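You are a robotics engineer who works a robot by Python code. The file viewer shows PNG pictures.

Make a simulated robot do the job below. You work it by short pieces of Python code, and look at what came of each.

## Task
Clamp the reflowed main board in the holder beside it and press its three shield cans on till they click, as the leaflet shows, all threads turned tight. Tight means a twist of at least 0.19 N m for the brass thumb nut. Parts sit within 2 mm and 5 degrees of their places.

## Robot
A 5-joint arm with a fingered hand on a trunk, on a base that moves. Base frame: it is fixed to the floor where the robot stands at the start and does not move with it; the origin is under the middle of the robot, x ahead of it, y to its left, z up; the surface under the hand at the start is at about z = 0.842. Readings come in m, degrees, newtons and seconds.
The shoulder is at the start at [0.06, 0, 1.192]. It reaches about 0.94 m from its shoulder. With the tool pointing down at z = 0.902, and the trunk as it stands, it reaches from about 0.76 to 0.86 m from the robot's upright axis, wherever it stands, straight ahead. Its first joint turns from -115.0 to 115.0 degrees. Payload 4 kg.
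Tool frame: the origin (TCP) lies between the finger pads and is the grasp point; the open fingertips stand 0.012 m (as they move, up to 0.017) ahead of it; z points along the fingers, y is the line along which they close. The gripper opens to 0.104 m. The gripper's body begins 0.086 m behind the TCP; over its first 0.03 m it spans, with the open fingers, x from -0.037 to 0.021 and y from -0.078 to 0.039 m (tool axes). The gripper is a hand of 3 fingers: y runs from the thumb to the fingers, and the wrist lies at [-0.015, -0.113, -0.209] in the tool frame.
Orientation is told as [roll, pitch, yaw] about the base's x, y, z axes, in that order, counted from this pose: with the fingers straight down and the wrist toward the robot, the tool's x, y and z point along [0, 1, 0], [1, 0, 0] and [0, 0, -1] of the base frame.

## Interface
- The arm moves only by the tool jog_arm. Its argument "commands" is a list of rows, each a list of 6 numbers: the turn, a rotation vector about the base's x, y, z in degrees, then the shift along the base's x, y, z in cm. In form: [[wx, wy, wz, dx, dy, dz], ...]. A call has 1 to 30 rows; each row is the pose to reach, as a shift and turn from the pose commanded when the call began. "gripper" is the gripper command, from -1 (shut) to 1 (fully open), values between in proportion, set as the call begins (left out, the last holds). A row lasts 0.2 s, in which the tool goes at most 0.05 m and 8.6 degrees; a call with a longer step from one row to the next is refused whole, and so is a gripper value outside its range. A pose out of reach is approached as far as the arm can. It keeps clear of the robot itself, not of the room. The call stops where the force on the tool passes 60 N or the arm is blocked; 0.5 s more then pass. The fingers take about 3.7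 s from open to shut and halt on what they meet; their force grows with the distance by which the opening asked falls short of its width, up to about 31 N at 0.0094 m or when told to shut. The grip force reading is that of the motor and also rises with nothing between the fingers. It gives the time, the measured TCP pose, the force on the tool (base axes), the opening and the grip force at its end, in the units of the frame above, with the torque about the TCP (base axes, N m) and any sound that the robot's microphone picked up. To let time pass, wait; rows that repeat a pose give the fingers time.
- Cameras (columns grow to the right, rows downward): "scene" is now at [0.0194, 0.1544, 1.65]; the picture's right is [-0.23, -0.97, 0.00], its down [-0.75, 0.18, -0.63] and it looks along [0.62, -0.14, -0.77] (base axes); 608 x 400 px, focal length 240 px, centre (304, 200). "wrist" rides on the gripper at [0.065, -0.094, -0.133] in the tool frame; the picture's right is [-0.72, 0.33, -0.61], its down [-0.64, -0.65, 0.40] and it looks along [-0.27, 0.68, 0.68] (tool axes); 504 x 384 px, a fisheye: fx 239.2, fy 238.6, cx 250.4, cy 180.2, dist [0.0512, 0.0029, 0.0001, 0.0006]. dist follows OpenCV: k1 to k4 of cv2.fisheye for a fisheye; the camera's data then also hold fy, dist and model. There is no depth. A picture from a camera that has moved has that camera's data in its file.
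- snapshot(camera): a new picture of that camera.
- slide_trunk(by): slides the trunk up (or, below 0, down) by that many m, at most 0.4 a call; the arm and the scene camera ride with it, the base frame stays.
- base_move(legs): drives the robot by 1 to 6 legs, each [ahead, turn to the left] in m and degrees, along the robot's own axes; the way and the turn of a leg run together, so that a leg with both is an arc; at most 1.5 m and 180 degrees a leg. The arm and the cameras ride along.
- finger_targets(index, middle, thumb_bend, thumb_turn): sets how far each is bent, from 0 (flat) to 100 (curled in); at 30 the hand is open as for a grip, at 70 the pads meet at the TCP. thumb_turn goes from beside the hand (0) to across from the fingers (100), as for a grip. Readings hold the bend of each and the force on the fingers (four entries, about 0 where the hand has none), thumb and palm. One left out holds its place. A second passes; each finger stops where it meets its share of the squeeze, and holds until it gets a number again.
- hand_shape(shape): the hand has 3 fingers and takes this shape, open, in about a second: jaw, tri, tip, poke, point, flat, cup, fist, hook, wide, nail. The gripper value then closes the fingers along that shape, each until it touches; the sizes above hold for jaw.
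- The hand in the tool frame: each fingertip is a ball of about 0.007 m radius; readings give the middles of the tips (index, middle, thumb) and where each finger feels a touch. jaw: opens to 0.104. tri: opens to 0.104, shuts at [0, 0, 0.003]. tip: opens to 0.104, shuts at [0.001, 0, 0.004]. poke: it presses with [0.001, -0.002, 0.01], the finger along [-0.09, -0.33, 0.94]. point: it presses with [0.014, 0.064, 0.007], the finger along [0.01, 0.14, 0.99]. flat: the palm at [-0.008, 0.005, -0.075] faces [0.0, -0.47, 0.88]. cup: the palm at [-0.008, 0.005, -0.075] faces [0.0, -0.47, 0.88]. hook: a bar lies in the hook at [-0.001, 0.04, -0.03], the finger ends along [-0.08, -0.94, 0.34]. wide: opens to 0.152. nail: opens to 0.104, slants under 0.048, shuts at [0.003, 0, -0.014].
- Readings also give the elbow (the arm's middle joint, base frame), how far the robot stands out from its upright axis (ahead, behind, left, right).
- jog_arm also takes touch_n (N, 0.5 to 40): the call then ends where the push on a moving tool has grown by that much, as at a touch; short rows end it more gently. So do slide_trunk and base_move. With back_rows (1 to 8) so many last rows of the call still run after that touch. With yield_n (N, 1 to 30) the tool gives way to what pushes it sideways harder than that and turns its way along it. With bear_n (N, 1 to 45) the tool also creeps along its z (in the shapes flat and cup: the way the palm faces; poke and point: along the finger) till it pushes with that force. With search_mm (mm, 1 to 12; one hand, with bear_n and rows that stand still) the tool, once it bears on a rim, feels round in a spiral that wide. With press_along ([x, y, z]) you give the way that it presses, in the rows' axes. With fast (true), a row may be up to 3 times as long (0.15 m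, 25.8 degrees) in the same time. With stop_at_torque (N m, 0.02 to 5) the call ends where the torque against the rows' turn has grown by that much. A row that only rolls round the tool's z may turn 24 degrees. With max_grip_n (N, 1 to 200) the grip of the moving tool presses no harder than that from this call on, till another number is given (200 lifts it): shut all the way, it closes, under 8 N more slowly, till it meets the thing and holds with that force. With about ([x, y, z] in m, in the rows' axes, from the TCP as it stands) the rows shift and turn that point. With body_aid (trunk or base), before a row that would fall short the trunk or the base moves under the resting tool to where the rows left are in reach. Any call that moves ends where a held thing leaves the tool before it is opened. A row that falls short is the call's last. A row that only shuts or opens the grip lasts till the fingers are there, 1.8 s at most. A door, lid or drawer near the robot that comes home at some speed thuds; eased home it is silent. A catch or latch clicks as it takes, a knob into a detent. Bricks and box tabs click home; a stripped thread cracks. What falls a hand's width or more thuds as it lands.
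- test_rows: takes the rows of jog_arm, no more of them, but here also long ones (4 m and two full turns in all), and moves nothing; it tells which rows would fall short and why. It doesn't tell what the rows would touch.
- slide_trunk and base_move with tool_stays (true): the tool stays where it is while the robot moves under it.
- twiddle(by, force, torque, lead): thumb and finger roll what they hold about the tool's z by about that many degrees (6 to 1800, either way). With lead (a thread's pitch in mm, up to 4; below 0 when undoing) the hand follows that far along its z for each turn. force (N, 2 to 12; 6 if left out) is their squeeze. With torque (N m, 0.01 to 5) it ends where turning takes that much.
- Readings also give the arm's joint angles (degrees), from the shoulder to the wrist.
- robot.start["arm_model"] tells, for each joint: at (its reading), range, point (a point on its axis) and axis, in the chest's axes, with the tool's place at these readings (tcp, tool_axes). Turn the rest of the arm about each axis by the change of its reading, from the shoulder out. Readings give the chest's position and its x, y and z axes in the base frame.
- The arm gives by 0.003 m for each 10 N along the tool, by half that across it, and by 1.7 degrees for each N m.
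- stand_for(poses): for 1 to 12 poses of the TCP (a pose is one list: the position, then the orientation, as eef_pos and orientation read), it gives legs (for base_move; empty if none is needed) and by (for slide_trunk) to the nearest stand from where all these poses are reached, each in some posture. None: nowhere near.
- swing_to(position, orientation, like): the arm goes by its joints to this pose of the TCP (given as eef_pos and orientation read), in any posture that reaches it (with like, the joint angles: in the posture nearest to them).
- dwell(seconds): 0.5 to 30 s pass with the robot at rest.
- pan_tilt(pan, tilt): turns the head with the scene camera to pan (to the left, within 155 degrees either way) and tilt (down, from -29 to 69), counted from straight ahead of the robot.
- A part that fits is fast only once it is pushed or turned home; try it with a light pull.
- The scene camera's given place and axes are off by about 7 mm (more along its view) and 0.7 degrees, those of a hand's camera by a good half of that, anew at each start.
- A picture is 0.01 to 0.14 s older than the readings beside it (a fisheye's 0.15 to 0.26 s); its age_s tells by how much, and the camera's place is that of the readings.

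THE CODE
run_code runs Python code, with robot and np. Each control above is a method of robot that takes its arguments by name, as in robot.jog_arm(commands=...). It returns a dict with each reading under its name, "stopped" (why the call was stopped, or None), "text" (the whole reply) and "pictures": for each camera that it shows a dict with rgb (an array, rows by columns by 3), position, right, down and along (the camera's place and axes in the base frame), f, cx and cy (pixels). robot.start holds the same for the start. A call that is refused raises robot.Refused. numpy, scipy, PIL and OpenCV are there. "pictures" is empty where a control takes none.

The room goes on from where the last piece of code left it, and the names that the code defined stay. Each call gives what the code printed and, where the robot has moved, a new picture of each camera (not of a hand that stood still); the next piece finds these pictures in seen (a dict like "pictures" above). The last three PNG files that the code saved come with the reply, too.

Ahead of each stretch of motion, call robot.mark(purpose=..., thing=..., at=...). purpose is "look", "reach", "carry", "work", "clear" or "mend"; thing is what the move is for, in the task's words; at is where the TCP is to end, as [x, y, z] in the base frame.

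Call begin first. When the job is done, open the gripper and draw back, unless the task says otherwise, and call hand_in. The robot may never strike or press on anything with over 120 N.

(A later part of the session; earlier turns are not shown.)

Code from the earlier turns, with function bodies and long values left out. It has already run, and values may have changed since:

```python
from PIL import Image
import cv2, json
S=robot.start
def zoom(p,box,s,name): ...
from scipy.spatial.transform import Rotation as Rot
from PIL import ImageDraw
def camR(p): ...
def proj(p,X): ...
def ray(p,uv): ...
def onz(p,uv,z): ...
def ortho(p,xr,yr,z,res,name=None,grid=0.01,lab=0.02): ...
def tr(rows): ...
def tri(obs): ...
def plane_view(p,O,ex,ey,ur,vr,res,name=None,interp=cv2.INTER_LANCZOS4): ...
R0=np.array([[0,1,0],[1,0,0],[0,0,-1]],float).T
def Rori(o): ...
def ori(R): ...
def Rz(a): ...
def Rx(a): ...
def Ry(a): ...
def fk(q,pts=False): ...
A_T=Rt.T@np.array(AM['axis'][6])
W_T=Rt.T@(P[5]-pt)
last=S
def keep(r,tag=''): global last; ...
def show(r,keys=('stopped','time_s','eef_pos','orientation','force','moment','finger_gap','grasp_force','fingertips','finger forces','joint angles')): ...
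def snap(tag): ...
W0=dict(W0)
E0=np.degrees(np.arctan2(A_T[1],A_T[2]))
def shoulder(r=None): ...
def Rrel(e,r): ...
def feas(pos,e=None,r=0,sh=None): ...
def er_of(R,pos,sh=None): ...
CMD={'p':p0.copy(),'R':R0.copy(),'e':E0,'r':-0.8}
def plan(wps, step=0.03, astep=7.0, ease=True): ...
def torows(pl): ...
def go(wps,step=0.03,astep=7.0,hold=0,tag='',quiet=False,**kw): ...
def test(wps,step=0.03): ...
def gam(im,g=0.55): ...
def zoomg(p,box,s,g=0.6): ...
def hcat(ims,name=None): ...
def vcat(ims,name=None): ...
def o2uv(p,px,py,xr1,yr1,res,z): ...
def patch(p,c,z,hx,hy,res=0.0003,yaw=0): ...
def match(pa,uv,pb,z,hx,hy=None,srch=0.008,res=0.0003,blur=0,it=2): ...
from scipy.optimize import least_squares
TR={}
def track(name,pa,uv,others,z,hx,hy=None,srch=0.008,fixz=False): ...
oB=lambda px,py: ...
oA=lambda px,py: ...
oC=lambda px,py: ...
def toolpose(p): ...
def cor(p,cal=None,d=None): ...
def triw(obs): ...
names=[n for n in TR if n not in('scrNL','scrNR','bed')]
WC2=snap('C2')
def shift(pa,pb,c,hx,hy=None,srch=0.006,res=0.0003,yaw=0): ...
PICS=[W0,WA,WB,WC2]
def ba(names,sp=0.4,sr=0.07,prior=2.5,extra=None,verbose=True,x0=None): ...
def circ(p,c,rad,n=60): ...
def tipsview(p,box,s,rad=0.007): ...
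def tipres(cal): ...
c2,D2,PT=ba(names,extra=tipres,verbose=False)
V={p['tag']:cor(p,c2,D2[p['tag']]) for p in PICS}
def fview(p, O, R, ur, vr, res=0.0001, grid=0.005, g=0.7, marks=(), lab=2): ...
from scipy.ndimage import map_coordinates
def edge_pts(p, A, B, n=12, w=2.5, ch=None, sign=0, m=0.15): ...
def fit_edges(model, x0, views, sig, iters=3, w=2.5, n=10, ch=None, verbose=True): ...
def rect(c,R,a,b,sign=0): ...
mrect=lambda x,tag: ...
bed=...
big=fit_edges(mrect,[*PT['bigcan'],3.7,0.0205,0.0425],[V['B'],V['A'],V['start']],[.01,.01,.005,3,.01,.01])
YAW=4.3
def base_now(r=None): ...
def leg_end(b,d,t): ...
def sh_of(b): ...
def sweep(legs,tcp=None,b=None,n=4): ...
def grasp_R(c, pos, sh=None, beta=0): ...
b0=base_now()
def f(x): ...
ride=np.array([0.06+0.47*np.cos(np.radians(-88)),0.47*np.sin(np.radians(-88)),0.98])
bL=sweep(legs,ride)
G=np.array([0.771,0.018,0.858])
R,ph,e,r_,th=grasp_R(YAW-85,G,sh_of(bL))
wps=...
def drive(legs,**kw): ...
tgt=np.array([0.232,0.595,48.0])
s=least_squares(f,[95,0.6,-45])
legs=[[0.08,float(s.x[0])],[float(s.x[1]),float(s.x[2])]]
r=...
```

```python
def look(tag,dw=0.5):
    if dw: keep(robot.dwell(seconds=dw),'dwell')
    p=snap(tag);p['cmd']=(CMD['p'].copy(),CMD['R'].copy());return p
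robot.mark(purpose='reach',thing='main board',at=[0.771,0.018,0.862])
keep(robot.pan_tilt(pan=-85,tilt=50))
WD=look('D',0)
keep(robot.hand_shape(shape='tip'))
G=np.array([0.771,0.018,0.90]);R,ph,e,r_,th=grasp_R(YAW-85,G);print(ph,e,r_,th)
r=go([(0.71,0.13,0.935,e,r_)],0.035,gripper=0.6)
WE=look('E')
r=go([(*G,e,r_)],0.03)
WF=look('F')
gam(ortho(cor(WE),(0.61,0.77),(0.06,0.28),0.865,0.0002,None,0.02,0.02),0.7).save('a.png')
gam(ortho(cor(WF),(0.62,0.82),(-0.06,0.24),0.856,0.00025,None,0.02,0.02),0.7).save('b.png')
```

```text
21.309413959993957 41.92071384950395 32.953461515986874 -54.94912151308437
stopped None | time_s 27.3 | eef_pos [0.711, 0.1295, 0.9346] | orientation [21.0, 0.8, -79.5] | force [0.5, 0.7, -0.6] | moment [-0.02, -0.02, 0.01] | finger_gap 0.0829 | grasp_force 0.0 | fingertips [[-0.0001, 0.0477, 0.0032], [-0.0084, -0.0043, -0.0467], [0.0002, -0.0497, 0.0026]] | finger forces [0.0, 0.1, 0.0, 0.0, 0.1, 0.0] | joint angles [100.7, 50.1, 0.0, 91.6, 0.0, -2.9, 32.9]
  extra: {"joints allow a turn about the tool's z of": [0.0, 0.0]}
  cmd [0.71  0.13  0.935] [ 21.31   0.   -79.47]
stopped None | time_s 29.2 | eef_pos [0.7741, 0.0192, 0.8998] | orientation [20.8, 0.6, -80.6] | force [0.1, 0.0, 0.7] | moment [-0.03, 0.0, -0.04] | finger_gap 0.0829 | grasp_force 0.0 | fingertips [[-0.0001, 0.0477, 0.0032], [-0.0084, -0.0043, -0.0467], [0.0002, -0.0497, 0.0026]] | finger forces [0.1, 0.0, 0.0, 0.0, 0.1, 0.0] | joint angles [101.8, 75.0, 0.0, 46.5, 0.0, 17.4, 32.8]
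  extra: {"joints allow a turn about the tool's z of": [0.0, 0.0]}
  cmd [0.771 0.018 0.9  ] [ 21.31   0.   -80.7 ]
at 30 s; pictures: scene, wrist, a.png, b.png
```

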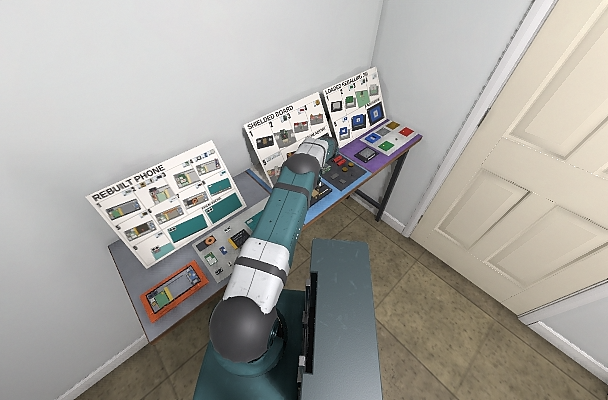

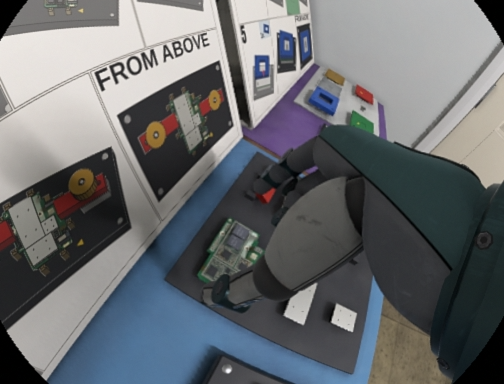

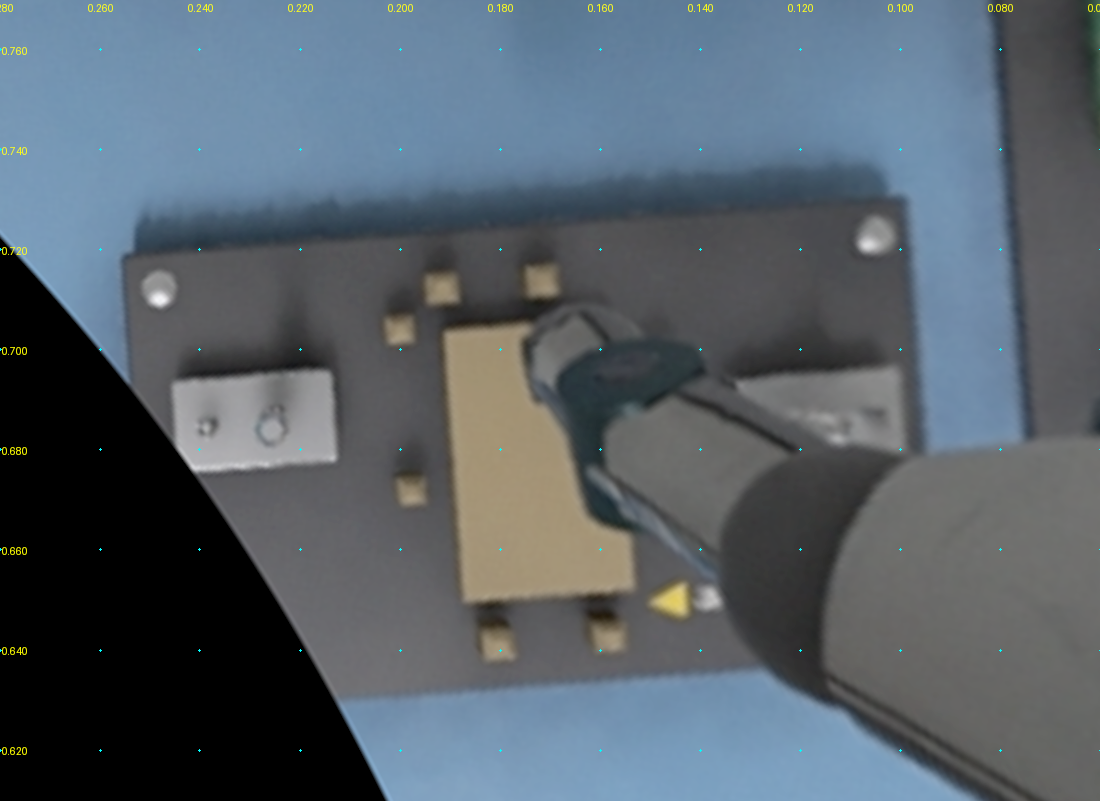

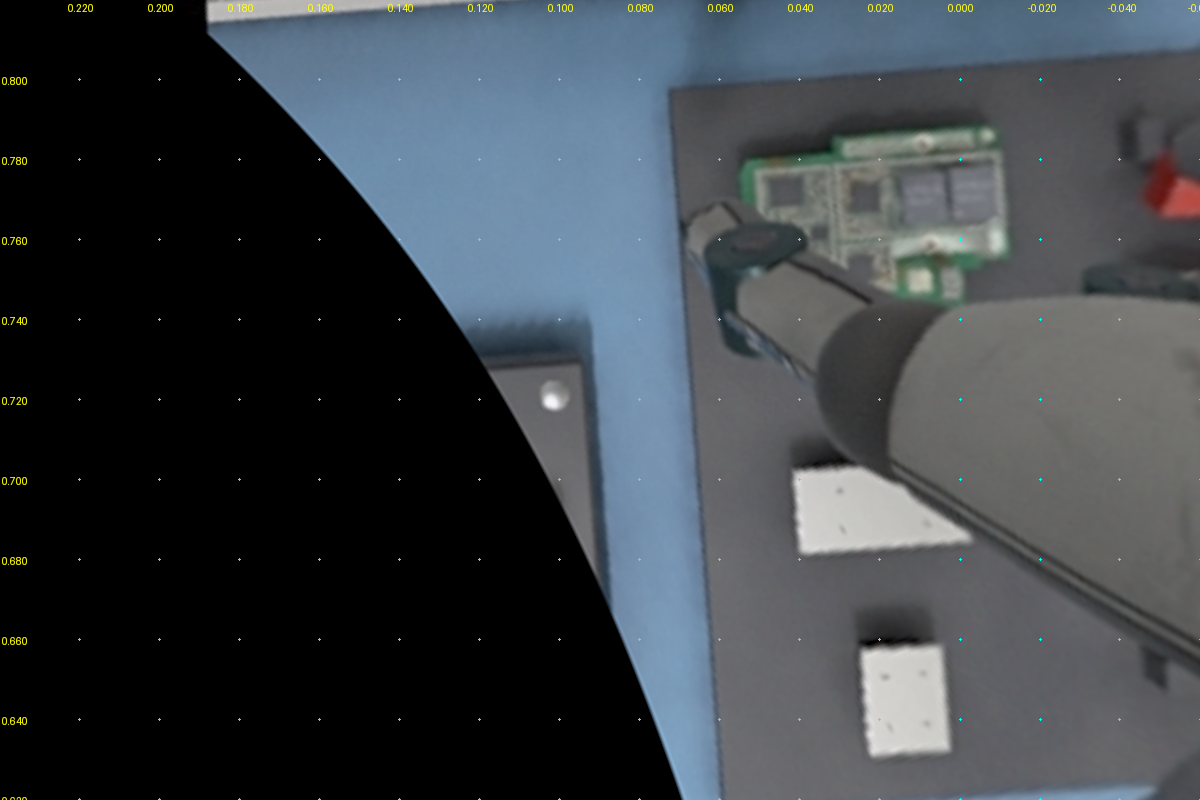

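```python
def posecheck(p):
    t,R=toolpose(p);rd=p['rd'];a=fk(rd['joint angles']);C=np.array(rd['chest axes']).T
    print(p['tag'],'cam',t.round(4),ori(R).round(2),'| eef',rd['eef_pos'],rd['orientation'],'| fk',(C@a[0]+rd['chest position']).round(4),ori(C@a[1]).round(2),'| cmd',(p['cmd'][0].round(4),ori(p['cmd'][1]).round(2)) if 'cmd' in p else '')
for p in PICS: posecheck(p)
def addobs(n,pref,pn,hx,hy=None,srch=0.007,off=(0,0)):
    uv=[u for p,u in TR[n] if p['tag']==pref][0]
    c=onz(V[pref],uv,PT[n][2]);q=cor(pn)
    s,sc=shift(V[pref],q,c+[*off,0],hx,hy,srch)
    TR[n]=[(p,u) for p,u in TR[n] if p['tag']!=pn['tag']]+[(pn,proj(q,c+s))];print(n,pn['tag'],(s*1000).round(2),round(sc,2))
def newtr(n,pref,X):
    TR[n]=[([p for p in PICS if p['tag']==pref][0],proj(V[pref],X))];PT[n]=np.array(X)
    if n not in names: names.append(n)
H0=bed[:3].copy();HP=lambda u,v,w=0:H0+Rz(bed[3])@np.array([u,v,w])/1000
addobs('board','B',WF,0.012,0.018,off=(0.008,-0.008))
addobs('medcan','A',WF,0.016,0.013)
addobs('medcanFR','B',WF,0.008,0.008)
addobs('matFL','B',WF,0.008,0.008);addobs('matFL','B',WE,0.008,0.008)
addobs('matNL','A',WF,0.01,0.01)
newtr('bigNL','A',big[:3]+Rz(YAW)@[-0.0103,0.0212,0]);addobs('bigNL','A',WF,0.008);addobs('bigNL','A',W0,0.008)
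addobs('tri','C2',WE,0.005,0.005)
addobs('bedFL','C2',WE,0.004,0.004,srch=0.004)
newtr('bedNL','C2',HP(-27.4,17.1));addobs('bedNL','C2',WE,0.004,srch=0.004)
newtr('blkL','C2',HP(21,39.5,1));addobs('blkL','C2',WE,0.005,srch=0.005);addobs('blkL','C2',W0,0.005,srch=0.005)
newtr('plFL','C2',onz(V['C2'],proj(V['C2'],HP(42,77.2,2)),0.8579));addobs('plFL','C2',WE,0.004,srch=0.005);addobs('plFL','C2',W0,0.004,srch=0.005)
newtr('plFR','A',HP(46.5,-81,-7.4));addobs('plFR','A',WE,0.007,srch=0.006);addobs('plFR','A',WF,0.007,srch=0.006);addobs('plFR','A',W0,0.007,srch=0.005)
c3,D3,PT3=ba(names)
print(tipres(c3))
```

```text
start cam [0.5638 0.0063 1.0204] [-0.46  0.01 -0.32] | eef [0.5637, 0.0063, 1.0203] [-0.5, 0.1, -0.3] | fk [0.563  0.0054 1.0201] [-0.48  0.1  -0.36] | cmd 
A cam [ 0.6598 -0.0608  0.8997] [-0.51  0.14 -6.49] | eef [0.6616, -0.0603, 0.8988] [-0.5, 0.1, -6.4] | fk [ 0.66   -0.0607  0.8993] [-0.53  0.1  -6.38] | cmd 
B cam [ 0.7651 -0.1023  0.8954] [-0.72  0.34 -8.55] | eef [0.7656, -0.1015, 0.8943] [-0.6, 0.3, -8.6] | fk [ 0.7649 -0.1026  0.896 ] [-0.6   0.29 -8.6 ] | cmd 
C2 cam [0.7198 0.1243 0.9143] [-0.58  0.04 10.17] | eef [0.7194, 0.1248, 0.913] [-0.5, 0.1, 10.2] | fk [0.7188 0.1248 0.9144] [-0.55  0.   10.22] | cmd 
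D cam [0.6403 0.3455 0.9791] [ 21.56   0.26 -70.98] | eef [0.6429, 0.3453, 0.9792] [21.5, 0.3, -70.8] | fk [0.6408 0.3445 0.9787] [ 21.48   0.34 -71.02] | cmd (array([0.6412, 0.3451, 0.98  ]), array([ 21.73,   0.  , -70.99]))
E cam [0.7096 0.1305 0.9342] [ 21.11   0.54 -79.55] | eef [0.711, 0.1302, 0.9337] [21.1, 0.5, -79.5] | fk [0.7088 0.1297 0.9343] [ 21.01   0.55 -79.53] | cmd (array([0.71 , 0.13 , 0.935]), array([ 21.31,   0.  , -79.47]))
F cam [0.7709 0.0192 0.8991] [ 21.01   0.44 -80.48] | eef [0.7737, 0.019, 0.9002] [21.0, 0.4, -80.5] | fk [0.773  0.0182 0.9003] [ 21.09   0.37 -80.53] | cmd (array([0.771, 0.018, 0.9  ]), array([ 21.31,   0.  , -80.7 ]))
board F [-3.75  3.8   0.  ] 0.8
medcan F [-4.03  3.64  0.  ] 0.97
medcanFR F [-3.13  3.81  0.  ] 0.96
matFL F [-3.56  4.24  0.  ] 0.96
matFL E [-3.32  4.99  0.  ] 0.98
matNL F [-2.85  0.8   0.  ] 0.82
bigNL F [-3.11  3.92  0.  ] 0.99
bigNL start [0.35 0.99 0.  ] 0.98
tri E [-1.26  3.72  0.  ] 0.98
bedFL E [-1.21  3.56  0.  ] 0.86
bedNL E [-0.18  3.8   0.  ] 0.95
blkL E [-1.39  3.57  0.  ] 0.97
blkL start [-0.01  0.21  0.  ] 0.97
plFL E [-61.5    1.28   0.  ] 0.88
plFL start [-0.39  0.59  0.  ] 0.98
plFR E [-0.18  4.98  0.  ] 0.54
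plFR F [7.65 3.21 0.  ] 0.62
plFR start [0.49 2.07 0.  ] 0.92
cal [ 1.46 -2.79  1.79 17.5   5.07 -0.52] sd [0.14 0.13 0.17 0.72 0.86 2.4 ] cost 8198.119422162232
A [-0.89  0.8   0.2  -0.98  4.12 13.13]
B [-0.12  0.71 -0.02 -5.88  0.25 13.1 ]
C2 [-0.88 -1.29  0.6  -2.46  0.06 -0.71]
E [ 0.79 -0.29 -0.68  4.41 -3.73 -9.92]
F [ 0.25  0.05  0.   -2.49  2.13  1.83]
start [0.66 0.36 0.37 1.   1.36 7.34]
board [0.7668 0.0235 0.8687] [(0.3, -0.3), (-0.7, -0.4), (-0.8, 0.7), (0.4, -0.5)]
bigcan [0.6968 0.0231 0.872 ] [(-0.0, 0.0), (0.1, -0.1), (-0.1, 0.2)]
medcan [0.6488 0.0186 0.8745] [(-0.2, 0.3), (0.2, -0.5), (-0.1, -0.1)]
medcanFR [0.6627 0.0092 0.874 ] [(-0.3, 0.2), (0.2, 0.1), (0.1, -0.3), (-0.3, -0.1)]
small [ 0.654  -0.0652  0.8714] [(-0.1, -0.2), (0.1, 0.6), (0.1, -0.6)]
nut1 [ 0.697  -0.042   0.8836] [(0.1, -0.0), (0.7, -0.5), (0.2, -0.6), (-1.6, 1.2)]
nut2 [ 0.703  -0.0898  0.8851] [(0.0, -0.0), (0.0, 0.2), (-0.0, -0.3)]
matFL [0.8038 0.0724 0.8528] [(-0.3, 0.2), (-2.2, -0.4), (-1.9, 1.2), (-0.5, -0.4), (0.6, -3.0)]
matNL [0.6136 0.0589 0.8652] [(-0.7, 0.7), (1.6, -0.6), (-0.6, 0.3)]
c1h [ 0.7419 -0.0708  0.885 ] [(0.1, 0.1), (-0.2, -0.2), (0.1, 0.1)]
c2h [ 0.7741 -0.0784  0.8805] [(0.1, 0.1), (-0.1, -0.1)]
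tri [0.6545 0.1445 0.8601] [(1.2, -1.8), (0.9, 0.8), (0.5, 1.2), (1.6, 2.4)]
text [0.6544 0.1234 0.864 ] [(0.5, -0.5), (-0.7, 0.1), (0.1, 0.7)]
bedFR [0.7129 0.1587 0.8673] [(-0.1, -0.2), (0.2, -0.8), (-0.2, 1.4)]
bedFL [0.7124 0.1923 0.8635] [(2.2, 0.2), (1.5, -0.2), (0.4, 2.1), (-0.2, 3.8)]
bigNL [0.6852 0.0433 0.8709] [(-0.4, -0.3), (0.1, -0.4), (-0.0, 0.3)]
bedNL [0.6566 0.1881 0.8552] [(1.8, 1.3), (-0.8, 2.5)]
blkL [0.7049 0.2147 0.8618] [(2.9, 0.6), (-0.6, 3.9), (0.5, 2.3)]
plFL [0.6875 0.2396 0.9158] [(-5.1, -1.0), (1.4, -8.3), (-0.9, -9.0)]
plFR [0.74   0.097  0.8585] [(1.3, 0.1), (-1.5, -0.5), (0.9, 1.6), (0.1, 1.3)]
[1.82664707 9.94971299 4.6925506  8.07725443]
at 30 s; pictures: none, as the robot has not moved
```

```python
def rm(n,t): TR[n]=[(p,u) for p,u in TR[n] if p['tag']!=t]
rm('plFL','E');rm('matNL','F');names.remove('plFR')
c3,D3,PT3=ba(names,sp=0.5)
print(tipres(c3))
c4,D4,PT4=ba(names,sp=0.5,extra=tipres,verbose=False);print(tipres(c4),PT4['board'],PT4['matFL'])
```

```text
cal [0.03 0.04 0.24 0.74 3.78 0.13] sd [0.16 0.15 0.2  0.84 0.94 2.4 ] cost 31.444917207822446
A [-0.05  0.23  0.44 -2.02  2.01  3.3 ]
B [ 0.26  0.23 -0.01 -3.06  1.1   0.14]
C2 [ 0.04 -0.03 -0.02  0.41  0.38 -0.05]
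E [-0.03  0.01 -0.03 -0.52  0.14  0.73]
F [-0.   -0.04 -0.    0.48 -0.23 -0.4 ]
start [-0.07  0.05  0.02  0.1  -0.53 -0.5 ]
board [0.7671 0.0208 0.8574] [(-0.1, 0.1), (0.1, -0.0), (0.1, 0.1), (-0.1, 0.0)]
bigcan [0.6973 0.0196 0.8577] [(-0.0, -0.1), (0.0, 0.0), (-0.0, 0.1)]
medcan [0.6492 0.0139 0.8578] [(-0.1, 0.0), (0.1, -0.1), (-0.0, -0.1)]
medcanFR [0.6629 0.0047 0.858 ] [(0.0, -0.0), (0.0, -0.0), (0.0, 0.0), (0.0, 0.1)]
small [ 0.6552 -0.0708  0.8512] [(-0.0, -0.1), (0.1, 0.2), (-0.1, -0.3)]
nut1 [ 0.6986 -0.0477  0.8639] [(0.1, 0.0), (-0.0, -0.1), (-0.0, -0.0), (-0.0, 0.1)]
nut2 [ 0.7053 -0.0959  0.8639] [(0.0, 0.0), (0.0, 0.0), (-0.1, -0.0)]
matFL [0.8033 0.0706 0.8469] [(-0.0, -0.0), (-0.1, 0.0), (-0.1, -0.0), (0.1, -0.1), (-0.1, -0.1)]
matNL [0.6132 0.0561 0.8468] [(0.0, 0.0), (-0.0, -0.1)]
c1h [ 0.7447 -0.076   0.8652] [(0.0, 0.0), (-0.2, -0.2), (0.2, 0.2)]
c2h [ 0.7777 -0.0829  0.8605] [(0.0, 0.0), (-0.0, -0.0)]
tri [0.6499 0.1422 0.8584] [(-0.0, -0.0), (0.0, 0.0), (0.1, -0.0), (0.1, 0.1)]
text [0.6515 0.1207 0.8584] [(-0.0, -0.0), (-0.0, 0.0), (0.1, 0.0)]
bedFR [0.7084 0.1563 0.866 ] [(-0.0, 0.0), (0.1, -0.1), (-0.0, 0.1)]
bedFL [0.7059 0.1907 0.8656] [(0.1, -0.1), (0.1, 0.0), (-0.2, 0.1), (0.1, 0.1)]
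bigNL [0.6856 0.0399 0.8573] [(-0.0, -0.1), (-0.0, 0.0), (0.1, 0.1)]
bedNL [0.6516 0.1867 0.8635] [(0.1, 0.0), (-0.0, 0.1)]
blkL [0.6978 0.2128 0.8663] [(-0.1, 0.1), (-0.0, -0.2), (-0.2, -0.2)]
plFL [0.722  0.257  0.8564] [(-0.0, -0.0), (0.1, 0.0)]
[0.97529459 2.27488347 1.82393702 2.21148001]
cal [-0.03  0.11  0.25 -0.14  3.29 -0.27] sd [0.16 0.15 0.2  0.75 0.85 1.26] cost 36.34064212748233
A [-0.03  0.22  0.45 -1.92  2.3   3.06]
B [ 0.28  0.23  0.01 -2.86  1.52 -0.1 ]
C2 [ 0.06 -0.02 -0.02  0.17  0.82 -0.05]
E [-0.05  0.02 -0.02 -0.47 -0.2   0.77]
F [-0.02 -0.05  0.01  0.64 -0.5  -0.3 ]
start [-0.05  0.06  0.02  0.1  -0.44 -0.61]
[0.40602711 1.70142854 1.21442564 1.49940716] [0.76653843 0.02079533 0.85774656] [0.8026848  0.07057409 0.84735612]
at 30 s; pictures: none, as the robot has not moved
```

```python
CAL=c3.copy();PT=PT3;DD=dict(D3)
V={p['tag']:cor(p,CAL,DD.get(p['tag'])) for p in PICS}
bed=fit_edges(mrect,[0.6795,0.172,0.8657,YAW,0.055,0.0345],[V['C2'],V['A'],V['start']],[.01,.01,.005,3,.01,.01],w=3)
big=fit_edges(mrect,[*PT['bigcan'],YAW,0.0205,0.0425],[V['B'],V['A'],V['start']],[.01,.01,.005,3,.01,.01])
med=fit_edges(mrect,[*PT['medcan'],YAW,0.026,0.020],[V['A'],V['start'],V['F']],[.01,.01,.003,3,.01,.01])
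sml=fit_edges(mrect,[*PT['small'],YAW,0.0137,0.015],[V['B'],V['start']],[.01,.01,.001,3,.01,.01])
H0=bed[:3].copy()
B0=PT['board'].copy();BY=YAW-90
BP=lambda u,v,w=0:B0+Rz(BY)@np.array([u,v,w])/1000
def zscan(c,views,hx,hy,yaw,zs):
    out=[]
    for z in zs:
        Ps=[patch(p,c,z,hx,hy,0.0003,yaw) for p in views];Ps=[(a-a.mean((0,1))) for a in Ps];Ps=[a/np.linalg.norm(a) for a in Ps]
        out.append(np.mean([(Ps[i]*Ps[j]).sum() for i in range(len(Ps)) for j in range(i)]))
    return zs[int(np.argmax(out))].round(4),round(float(max(out)),2)
zs=np.arange(0.850,0.862,0.0001)
for nme,(u,v,a,b) in dict(step=(-10,22,4,3),farL=(31,21.5,4,3),farR=(31,-8,4,4),notch=(22,-14,4,4),stripL=(10,21.5,12,3),bigchips=(18,7,10,5),chip=(-2,7.5,6,6),medchip=(-21,10,6,5),frameT=(-10.5,10,2,6),frameL=(-20,17,8,2),frameFar=(31.5,7,2,8),nearL=(-31,18,3,3)).items():
    print(nme,zscan(BP(u,v),[V['B'],V['F']],a/1000,b/1000,BY,zs),zscan(BP(u,v),[V['B'],V['F'],V['A']],a/1000,b/1000,BY,zs))
hcat([fview(V[t],B0-[0,0,0.0008],BY,(-0.04,0.04),(-0.03,0.03),0.00012) for t in('B','F','A')],'a.png')
hcat([zoomg(WE,(200,150,300,260),7),zoomg(WD,(245,90,335,160),8)],'b.png')
```

```text
n 106 rms px 0.29 x [0.6797, 0.1717, 0.8658, 4.3877, 0.0547, 0.0342] sd [0.0001, 0.0, 0.0001, 0.1277, 0.0001, 0.0001]
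n 118 rms px 0.17 x [0.6973, 0.0195, 0.8573, 4.2649, 0.0205, 0.0423] sd [0.0, 0.0, 0.0001, 0.1658, 0.0001, 0.0001]
n 120 rms px 0.13 x [0.6494, 0.0139, 0.8576, 4.2277, 0.0261, 0.0199] sd [0.0, 0.0, 0.0001, 0.2389, 0.0001, 0.0001]
n 80 rms px 0.13 x [0.6549, -0.071, 0.8505, 4.3765, 0.0131, 0.0142] sd [0.0, 0.0001, 0.0001, 0.4206, 0.0001, 0.0001]
step (np.float64(0.8566), 0.95) (np.float64(0.8569), 0.93)
farL (np.float64(0.857), 0.94) (np.float64(0.8573), 0.91)
farR (np.float64(0.857), 0.98) (np.float64(0.8569), 0.97)
notch (np.float64(0.8573), 0.89) (np.float64(0.8572), 0.92)
stripL (np.float64(0.857), 0.99) (np.float64(0.8572), 0.95)
bigchips (np.float64(0.8583), 0.89) (np.float64(0.8578), 0.56)
chip (np.float64(0.8571), 0.92) (np.float64(0.8571), 0.9)
medchip (np.float64(0.8574), 0.94) (np.float64(0.8573), 0.92)
frameT (np.float64(0.8578), 0.83) (np.float64(0.8577), 0.66)
frameL (np.float64(0.8579), 0.97) (np.float64(0.858), 0.97)
frameFar (np.float64(0.8579), 0.94) (np.float64(0.858), 0.93)
nearL (np.float64(0.8572), 0.9) (np.float64(0.8572), 0.92)
at 30 s; pictures: a.png, b.png
```

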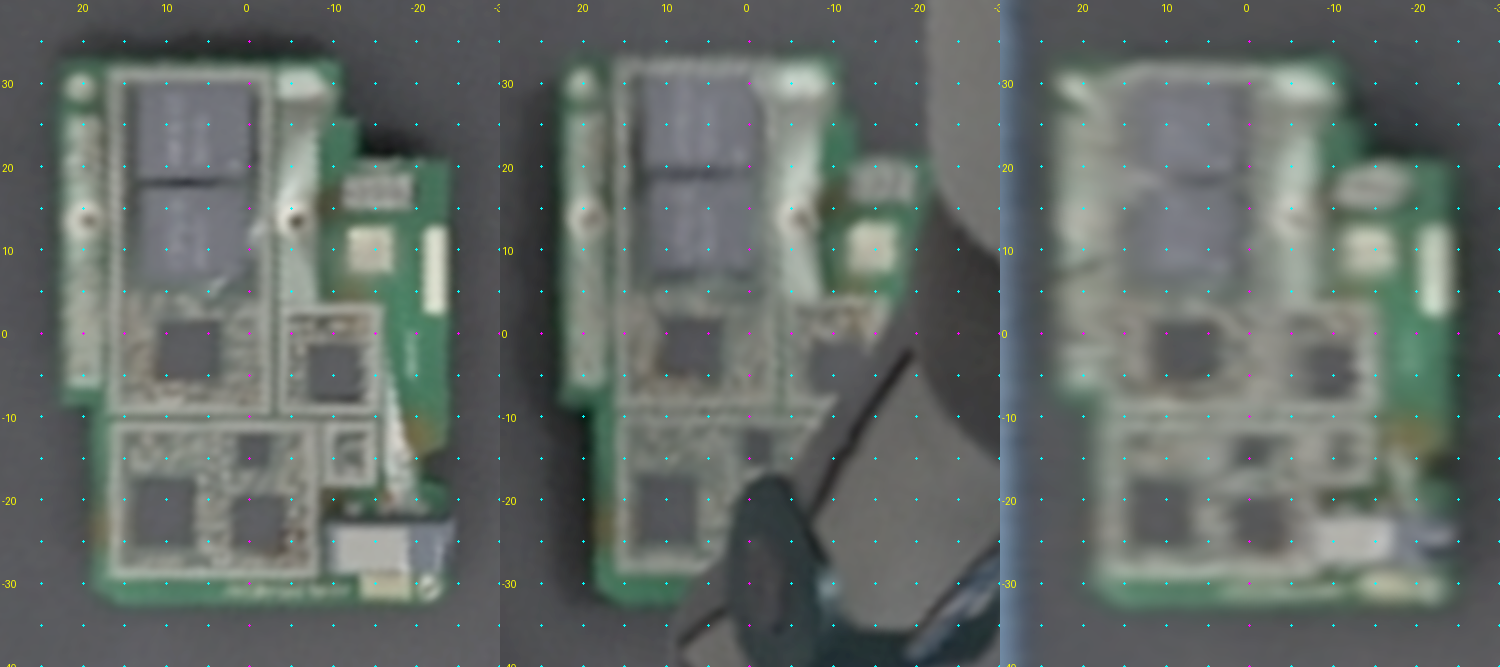

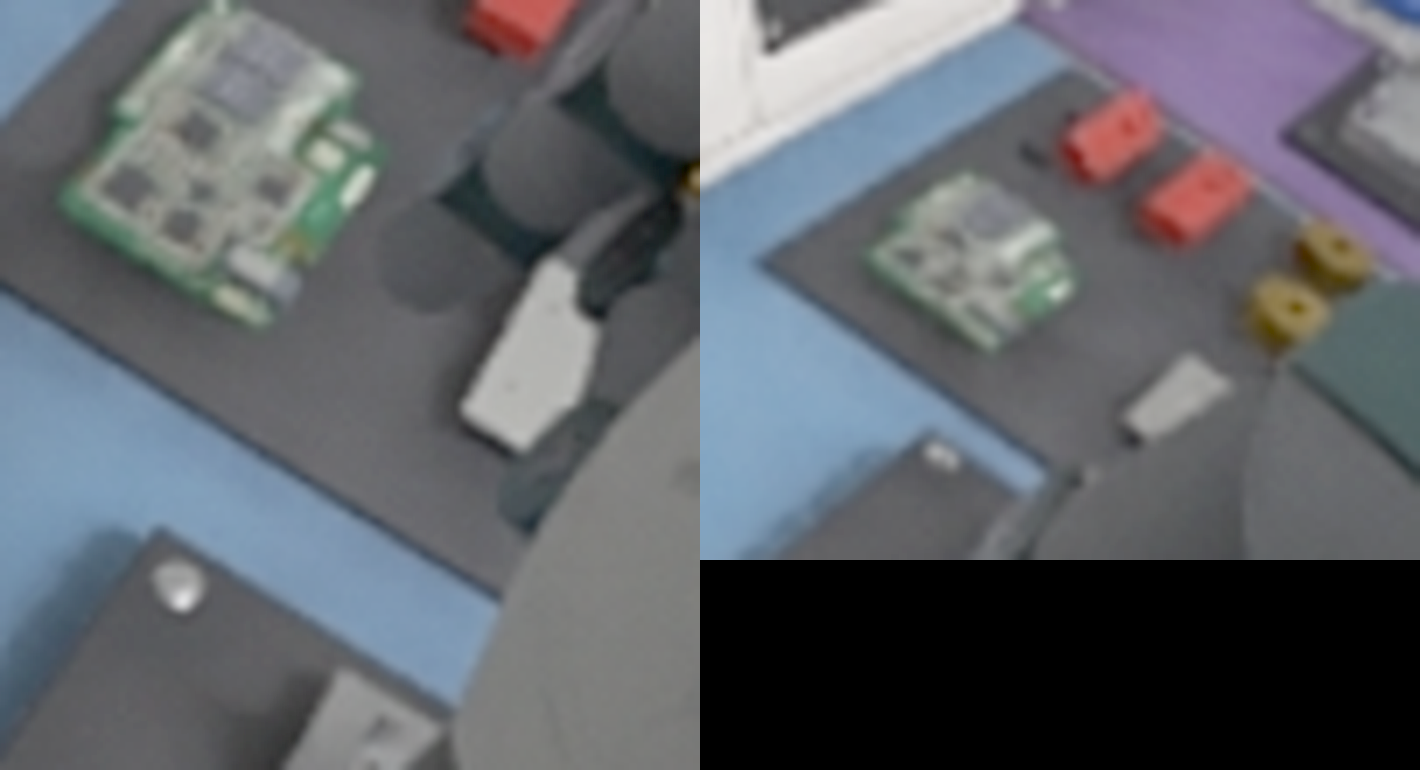

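```python
M=BP(0,3);M[2]=0.860
R,ph,e,r_,th=grasp_R(YAW-85,M);T=M-R@[0,0,0.003]-[0.0005,0.001,0];print(T,ph,e,r_)
robot.mark(purpose='reach',thing='main board',at=T.round(4).tolist())
r=go([(T[0],T[1],T[2]+0.015,e,r_),(*T,e,r_)],0.012)
r=go([(T[0],T[1],T[2]-0.012,e,r_)],0.0008,touch_n=2.0)
print(r['text'])
WG=look('G');posecheck(WG);print(last.get('mean force'),last['finger forces'],last['fingertips'])
q=cor(WG)
print(shift(V['F'],q,BP(10,10,-0.2),0.02,0.012,yaw=BY))
tipsview(q,(180,140,320,320),6).save('a.png')
```

```text
[0.76846493 0.01986289 0.86279362] 21.376254718356247 41.949788623027835 33.04352105563916
stopped None | time_s 31.0 | eef_pos [0.7699, 0.0208, 0.8619] | orientation [21.0, 0.4, -80.6] | force [-0.2, -0.6, 0.8] | moment [0.02, -0.03, -0.01] | finger_gap 0.0829 | grasp_force 0.0 | fingertips [[-0.0001, 0.0477, 0.0032], [-0.0084, -0.0043, -0.0467], [0.0002, -0.0497, 0.0026]] | finger forces [0.1, 0.0, 0.1, 0.0, 0.1, 0.1] | joint angles [102.0, 79.2, 0.0, 44.5, 0.0, 14.9, 32.8]
  extra: {"joints allow a turn about the tool's z of": [0.0, 0.0]}
  cmd [0.7685 0.0199 0.8628] [ 21.38   0.   -80.84]
stopped stopped in row 9: the force on the tool changed by as much as was asked; the commanded pose now lies on the row's line, as far along as the tool got | time_s 33.2 | eef_pos [0.7695, 0.0191, 0.8568] | orientation [21.0, 0.4, -80.6] | force [0.3, -0.1, 0.9] | moment [-0.07, 0.0, -0.01] | finger_gap 0.083 | grasp_force 0.0 | fingertips [[0.0006, 0.049, 0.0039], [-0.0084, -0.0043, -0.0467], [0.0002, -0.0497, 0.0026]] | finger forces [1.1, 0.1, 0.0, 0.0, 0.0, 0.1] | joint angles [102.1, 80.0, 0.0, 43.9, 0.0, 14.7, 32.6]
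  extra: {'touch': [[-0.0047, 0.0531, 0.0101], None, None], "joints allow a turn about the tool's z of": [0.0, 0.0], 'stopped in row 9': "the force on the tool changed by as much as was asked; the commanded pose now lies on the row's line, as far along as the tool got"}
  cmd [0.7695 0.0191 0.8568] [ 21.38   0.   -80.84]
time_s: 33.2
eef_pos: [0.7695, 0.0191, 0.8568]
orientation: [21.0, 0.4, -80.6]
force: [0.3, -0.1, 0.9]
moment: [-0.07, 0.0, -0.01]
finger_gap: 0.083
grasp_force: 0.0
shape: tip
bend: [38.0, 93.0, 38.0, 99.0]
finger forces: [1.1, 0.1, 0.0, 0.0, 0.0, 0.1]
fingertips: [[0.0006, 0.049, 0.0039], [-0.0084, -0.0043, -0.0467], [0.0002, -0.0497, 0.0026]]
touch: [[-0.0047, 0.0531, 0.0101], -, -]
joint angles: [102.1, 80.0, 0.0, 43.9, 0.0, 14.7, 32.6]
elbow: [0.4837, 0.3756, 1.2125]
joints allow a turn about the tool's z of: [0.0, 0.0]
trunk travel left (down, up): [-0.705, 0.285]
robot x, y, heading: [0.25, 0.6115, 47.1]
stands out: [0.286, 0.286, 0.326, 0.835]
chest position: [0.2458, 0.6091, 1.1918]
chest axes: [[0.6822, 0.7312, 0.0001], [-0.7312, 0.6822, 0.0], [0.0, -0.0001, 1.0]]
head pan, tilt: [-85.0, 50.0]
stopped in row 9: the force on the tool changed by as much as was asked; the commanded pose now lies on the row's line, as far along as the tool got
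G cam [0.7687 0.0204 0.8579] [ 20.99   0.28 -80.5 ] | eef [0.77, 0.0196, 0.8569] [21.0, 0.4, -80.6] | fk [0.7689 0.0192 0.8571] [ 20.97   0.32 -80.58] | cmd (array([0.7695, 0.0191, 0.8568]), array([ 21.38,   0.  , -80.84]))
[0.39, -0.12, 1.72] [1.0, 0.1, 0.1, 0.0, 0.1, 0.0] [[0.0006, 0.049, 0.0039], [-0.0084, -0.0043, -0.0467], [0.0002, -0.0497, 0.0026]]
(array([9.64122208e-04, 6.81097884e-05, 0.00000000e+00]), 0.5732090473175049)
at 34 s; pictures: scene, wrist, a.png
```

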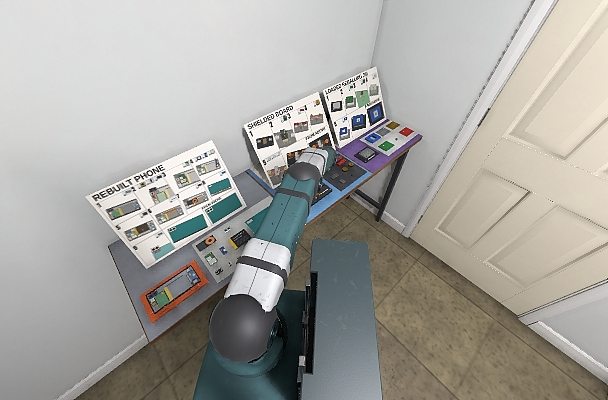

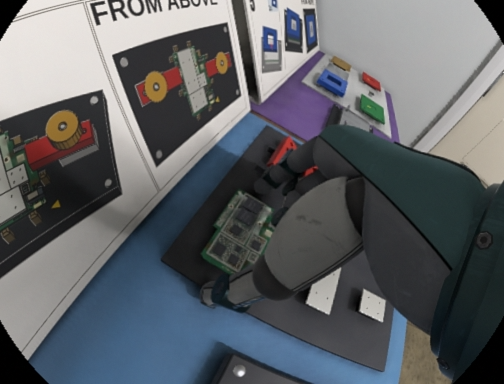

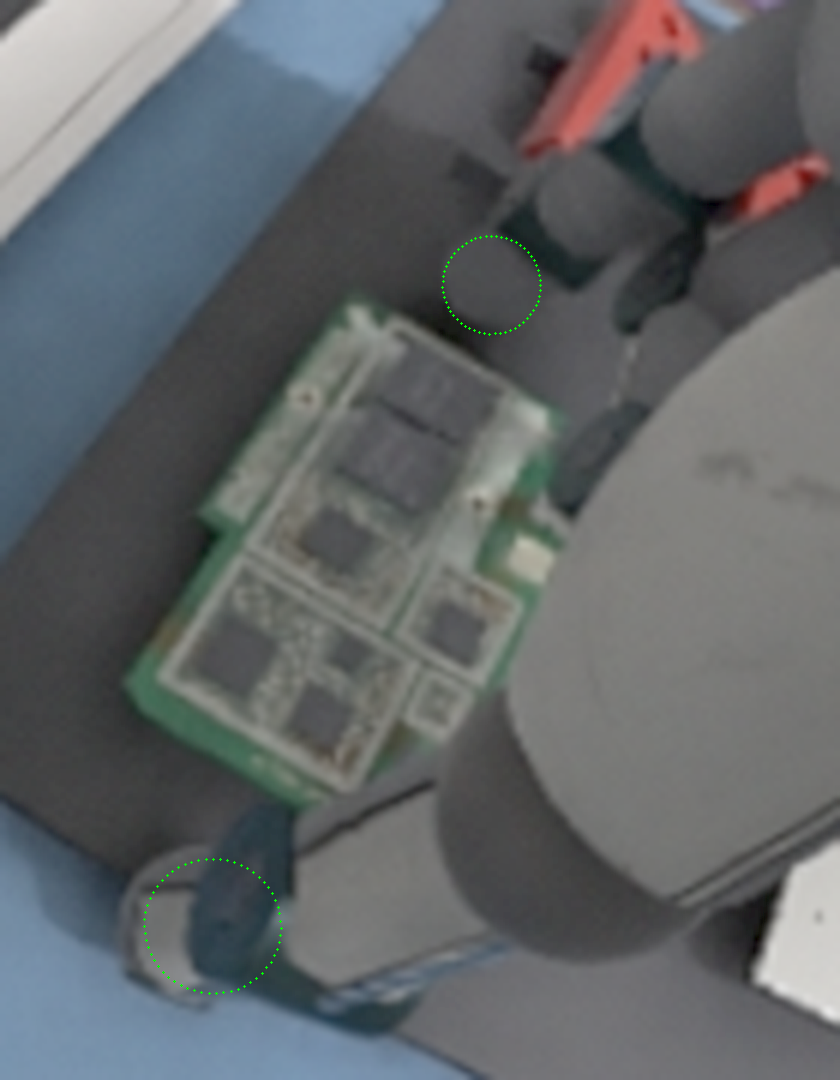

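```python
CMD['p']=np.array([T[0],T[1],0.857])
def go(wps,step=0.03,astep=7.0,hold=0,tag='',quiet=False,pl=None,**kw):
    pl=plan(wps,step,astep) if pl is None else list(pl);pl+= [pl[-1]]*hold
    while pl:
        part,pl=pl[:30],pl[30:];p_start=CMD['p'].copy()
        r=keep(robot.jog_arm(commands=torows(part),**kw),tag)
        p,R,e,rr=part[-1];pm=meas()[0]
        if 'bear_n' in kw or 'yield_n' in kw:
            CMD.update(p=np.array([p[0],p[1],pm[2]]) if 'yield_n' not in kw and 'search_mm' not in kw else pm,R=R,e=e,r=rr)
            if r['stopped']: break
        elif r['stopped']:
            pts=[p_start]+[a[0] for a in part];best=(9,)
            for i in range(len(part)):
                d=pts[i+1]-pts[i];t=np.clip((pm-pts[i])@d/(d@d+1e-15),0,1);x=pts[i]+t*d
                if np.linalg.norm(x-pm)<best[0]: best=(np.linalg.norm(x-pm),x,i)
            _,R,e,rr=part[best[2]];CMD.update(p=best[1],R=R,e=e,r=rr);break
        else: CMD.update(p=p.copy(),R=R,e=e,r=rr)
    if not quiet: show(r); print('  cmd',np.round(CMD['p'],4),np.round(ori(CMD['R']),2),'meas',meas()[0].round(4))
    return r
def show(r,keys=('stopped','time_s','eef_pos','orientation','force','moment','finger_gap','grasp_force','fingertips','finger forces')):
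    print(' | '.join('%s %s'%(k,r.get(k)) for k in keys))
    ex=[k for k in r if k not in S and k not in keys and not k.startswith('joints allow') and not k.startswith('stopped')]
    if ex: print('  extra:',{k:r[k] for k in ex})
def meas(rd=None):
    rd=rd or last;a=fk(rd['joint angles']);C=np.array(rd['chest axes']).T
    ps=[C@a[0]+rd['chest position'],np.array(rd['eef_pos'])];w=[1,0.6]
    if rd.get('pictures') and 'wrist' in rd['pictures']: ps.append(toolpose(rd['pictures']['wrist'])[0]);w.append(1.3)
    return np.average(ps,0,w),Rot.from_matrix([C@a[1],Rori(rd['orientation'])]).mean().as_matrix()
def patch3(p,c,R,hx,hy,res=0.00025,hp=0.002):
    xs=np.arange(round(hx/res),-round(hx/res)-1,-1)*res;ys=np.arange(round(hy/res),-round(hy/res)-1,-1)*res
    X=np.array(c)+xs[:,None,None]*R[:,0]+ys[None,:,None]*R[:,1]
    uv=(proj(p,X)-0.5).astype(np.float32)
    img=np.log(p['rgb'].astype(np.float32)+25)
    if hp: img=img-cv2.GaussianBlur(img,(0,0),hp/np.linalg.norm(np.array(c)-p['position'])*260)
    return cv2.remap(img,uv[...,0],uv[...,1],cv2.INTER_CUBIC)
def peak(m):
    i,j=np.unravel_index(m.argmax(),m.shape)
    if i in(0,m.shape[0]-1) or j in(0,m.shape[1]-1): return i,j,0.0
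    di=(m[i-1,j]-m[i+1,j])/(2*(m[i-1,j]-2*m[i,j]+m[i+1,j]));dj=(m[i,j-1]-m[i,j+1])/(2*(m[i,j-1]-2*m[i,j]+m[i,j+1]))
    return i+di,j+dj,float(m.max())
def register(ref,Oref,Rref,feats,p,O,R,sig=(3,3,3,1,1,3),srch=0.003,minsc=0.6,iters=3,verbose=True):
    # pose of an object in picture p from patches (u,v,w,hu,hv in mm) of a reference view; sig: prior (mm, deg)
    res=0.00025;O0=np.array(O,float);Rr=R.copy();sig=np.array(sig,float);x=np.zeros(6)
    mk=lambda x:(O0+x[:3]/1000,Rot.from_rotvec(np.radians(x[3:])).as_matrix()@Rr)
    for it in range(iters):
        O,R=mk(x);obs=[];n=int((srch if it==0 else 0.0015)/res)
        for f in feats:
            l=np.array(f[:3])/1000;a,b=f[3]/1000,f[4]/1000
            uv=proj(p,O+R@l)
            if not(8<uv[0]<496 and 8<uv[1]<376): continue
            A=patch3(ref,Oref+Rref@l,Rref,a,b);B=patch3(p,O+R@l,R,round(a/res)*res+n*res,round(b/res)*res+n*res)
            i,j,sc=peak(cv2.matchTemplate(B,A,cv2.TM_CCOEFF_NORMED))
            if sc>minsc: obs.append((l,proj(p,O+R@(l+np.array([-(i-n)*res,-(j-n)*res,0]))),sc))
        if len(obs)<2: print('too few',len(obs));return O,R
        L=np.array([o[0] for o in obs]);U=np.array([o[1] for o in obs])
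        def f(x):
            O,R=mk(x);return np.r_[((proj(p,O+L@R.T)-U)/0.15).ravel(),x/sig]
        s=least_squares(f,x,loss='soft_l1');x=s.x
    O,R=mk(x)
    if verbose: print('n',len(obs),'rms %.2f'%np.sqrt(np.mean((s.fun[:-6]*0.15)**2)),'sc %.2f'%np.mean([o[2] for o in obs]),'d',x.round(2),'sd',np.sqrt(np.diag(np.linalg.inv(s.jac.T@s.jac))).round(2),'O',O.round(4),'rpy',Rot.from_matrix(R).as_euler('xyz',degrees=True).round(2))
    return O,R
BO=B0.copy();BO[2]=0.8570;BR=Rz(BY)   # board frame: origin on the laminate's top
BF=[(30,20.5,0,3.5,3),(13.5,19.5,0.2,3,3),(-8,21,0,3,3),(-30,17.5,0.4,3.5,3.5),(30.5,-7,0,3.5,4),(13.5,-5.5,0.2,3,3),(10,-14.5,0.3,4,4),(-2,7.5,0.2,5.5,5.5),(-21.5,10.3,0.3,5.5,5),(-14,-0.7,0.3,3,3),(-22.5,-1,0.3,4.5,4.5),(-4.5,-10,0.3,4.5,4.5),(18.5,7,1.2,3,8),(-10,16,0.9,2.5,2.5),(-10,-3,0.9,2.5,2.5),(-14.5,-12,0.7,4,4)]
for t in 'BFE': register(V['B'],BO,BR,BF,V[t],BO,BR)
q=cor(WG);Og,Rg=register(V['B'],BO,BR,BF,q,BO,BR,sig=(3,3,0.7,0.2,0.2,2))
t,R=toolpose(WG);print('tcp in board frame',(Rg.T@(t-Og)*1000).round(1),'tips',[(Rg.T@(t+R@np.array(k)-Og)*1000).round(1) for k in([0,0.0485,0.0035],[0,-0.0497,0.0026])])
```

```text
n 16 rms 0.00 sc 1.00 d [-0.01 -0.    0.02 -0.02 -0.01 -0.01] sd [0.15 0.08 0.3  0.26 0.3  0.12] O [0.767  0.0208 0.857 ] rpy [ 0.000e+00 -2.000e-02 -8.571e+01]
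n 13 rms 0.16 sc 0.89 d [ 0.1   0.17  0.19 -0.    0.25  0.16] sd [0.05 0.34 0.75 0.56 0.49 0.16] O [0.7671 0.021  0.8572] rpy [-2.400e-01  2.000e-02 -8.554e+01]
n 14 rms 0.22 sc 0.77 d [0.27 0.3  1.56 0.05 0.42 0.2 ] sd [0.36 1.09 1.24 0.43 0.55 0.27] O [0.7673 0.0211 0.8586] rpy [-4.20e-01  8.00e-02 -8.55e+01]
n 16 rms 0.22 sc 0.86 d [1.04 0.71 0.83 0.02 0.06 0.19] sd [0.04 0.21 0.35 0.17 0.19 0.1 ] O [0.7681 0.0215 0.8578] rpy [-6.000e-02  2.000e-02 -8.551e+01]
tcp in board frame [1.2 0.5 0.1] tips [array([49.4,  6. , -3.4]), array([-48.4,  -2.9,  -2.1])]
at 34 s; pictures: none, as the robot has not moved
```

```python
T=CMD['p']+[0.0013,0.0010,0.0044]
r=go([tuple(T)],0.003,quiet=True)
r=go([tuple(T)],gripper=-1,max_grip_n=6)
WH=look('H');show(last);posecheck(WH)
q=cor(WH);Oh,Rh=register(cor(WG),Og,Rg,BF,q,Og,Rg,sig=(3,3,2,3,3,3))
t,R=toolpose(WH);print('tcp in board frame',(Rh.T@(t-Oh)*1000).round(1),'tips',[(Rh.T@(t+R@np.array(k)-Oh)*1000).round(1) for k in last['fingertips'][::2]])
tipsview(q,(180,140,320,320),6).save('a.png')
```

```text
stopped None | time_s 36.1 | eef_pos [0.7716, 0.021, 0.8633] | orientation [21.0, 0.4, -80.5] | force [0.9, -0.3, 3.8] | moment [0.01, -0.03, 0.0] | finger_gap 0.0521 | grasp_force 4.9 | fingertips [[0.0003, 0.0329, 0.0045], [-0.0085, -0.0031, -0.0524], [0.0012, -0.0338, 0.0033]] | finger forces [2.7, 0.0, 0.0, 0.1, 2.8, 0.0]
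  extra: {'mean force': [-0.02, -0.2, 0.84], 'touch': [[-0.0007, 0.0293, 0.0079], None, [-0.001, -0.0318, 0.0088]]}
  cmd [0.7698 0.0209 0.8614] [ 21.38   0.   -80.72] meas [0.7705 0.0205 0.8632]
stopped None | time_s 36.6 | eef_pos [0.7701, 0.0205, 0.8639] | orientation [21.0, 0.2, -80.6] | force [0.3, 0.6, 4.3] | moment [-0.06, -0.02, 0.02] | finger_gap 0.0453 | grasp_force 5.9 | fingertips [[-0.0007, 0.029, 0.0035], [-0.0095, -0.0023, -0.056], [0.0007, -0.032, 0.0033]] | finger forces [5.1, 0.0, 0.0, 0.1, 6.4, 0.0]
  extra: {'mean force': [-0.04, 0.43, 4.51], 'touch': [[-0.0013, 0.0292, 0.0095], None, [-0.0008, -0.0332, 0.0104]]}
H cam [0.7687 0.0204 0.8652] [ 21.05   0.22 -80.56] | eef [0.7701, 0.0205, 0.8639] [21.0, 0.2, -80.6] | fk [0.77   0.0196 0.8646] [ 21.13   0.14 -80.55] | cmd (array([0.7698, 0.0209, 0.8614]), array([ 21.38,   0.  , -80.72]))
n 14 rms 0.16 sc 0.90 d [-2.05  2.36  1.02 -0.12  0.68  1.32] sd [0.05 0.3  0.54 0.48 0.42 0.15] O [0.766  0.0239 0.8589] rpy [-7.500e-01 -4.000e-02 -8.418e+01]
tcp in board frame [3.8 2.2 6.4] tips [array([32.6,  4.7,  2.8]), array([-28.3,   2.1,   3.7])]
at 37 s; pictures: scene, wrist, a.png
```

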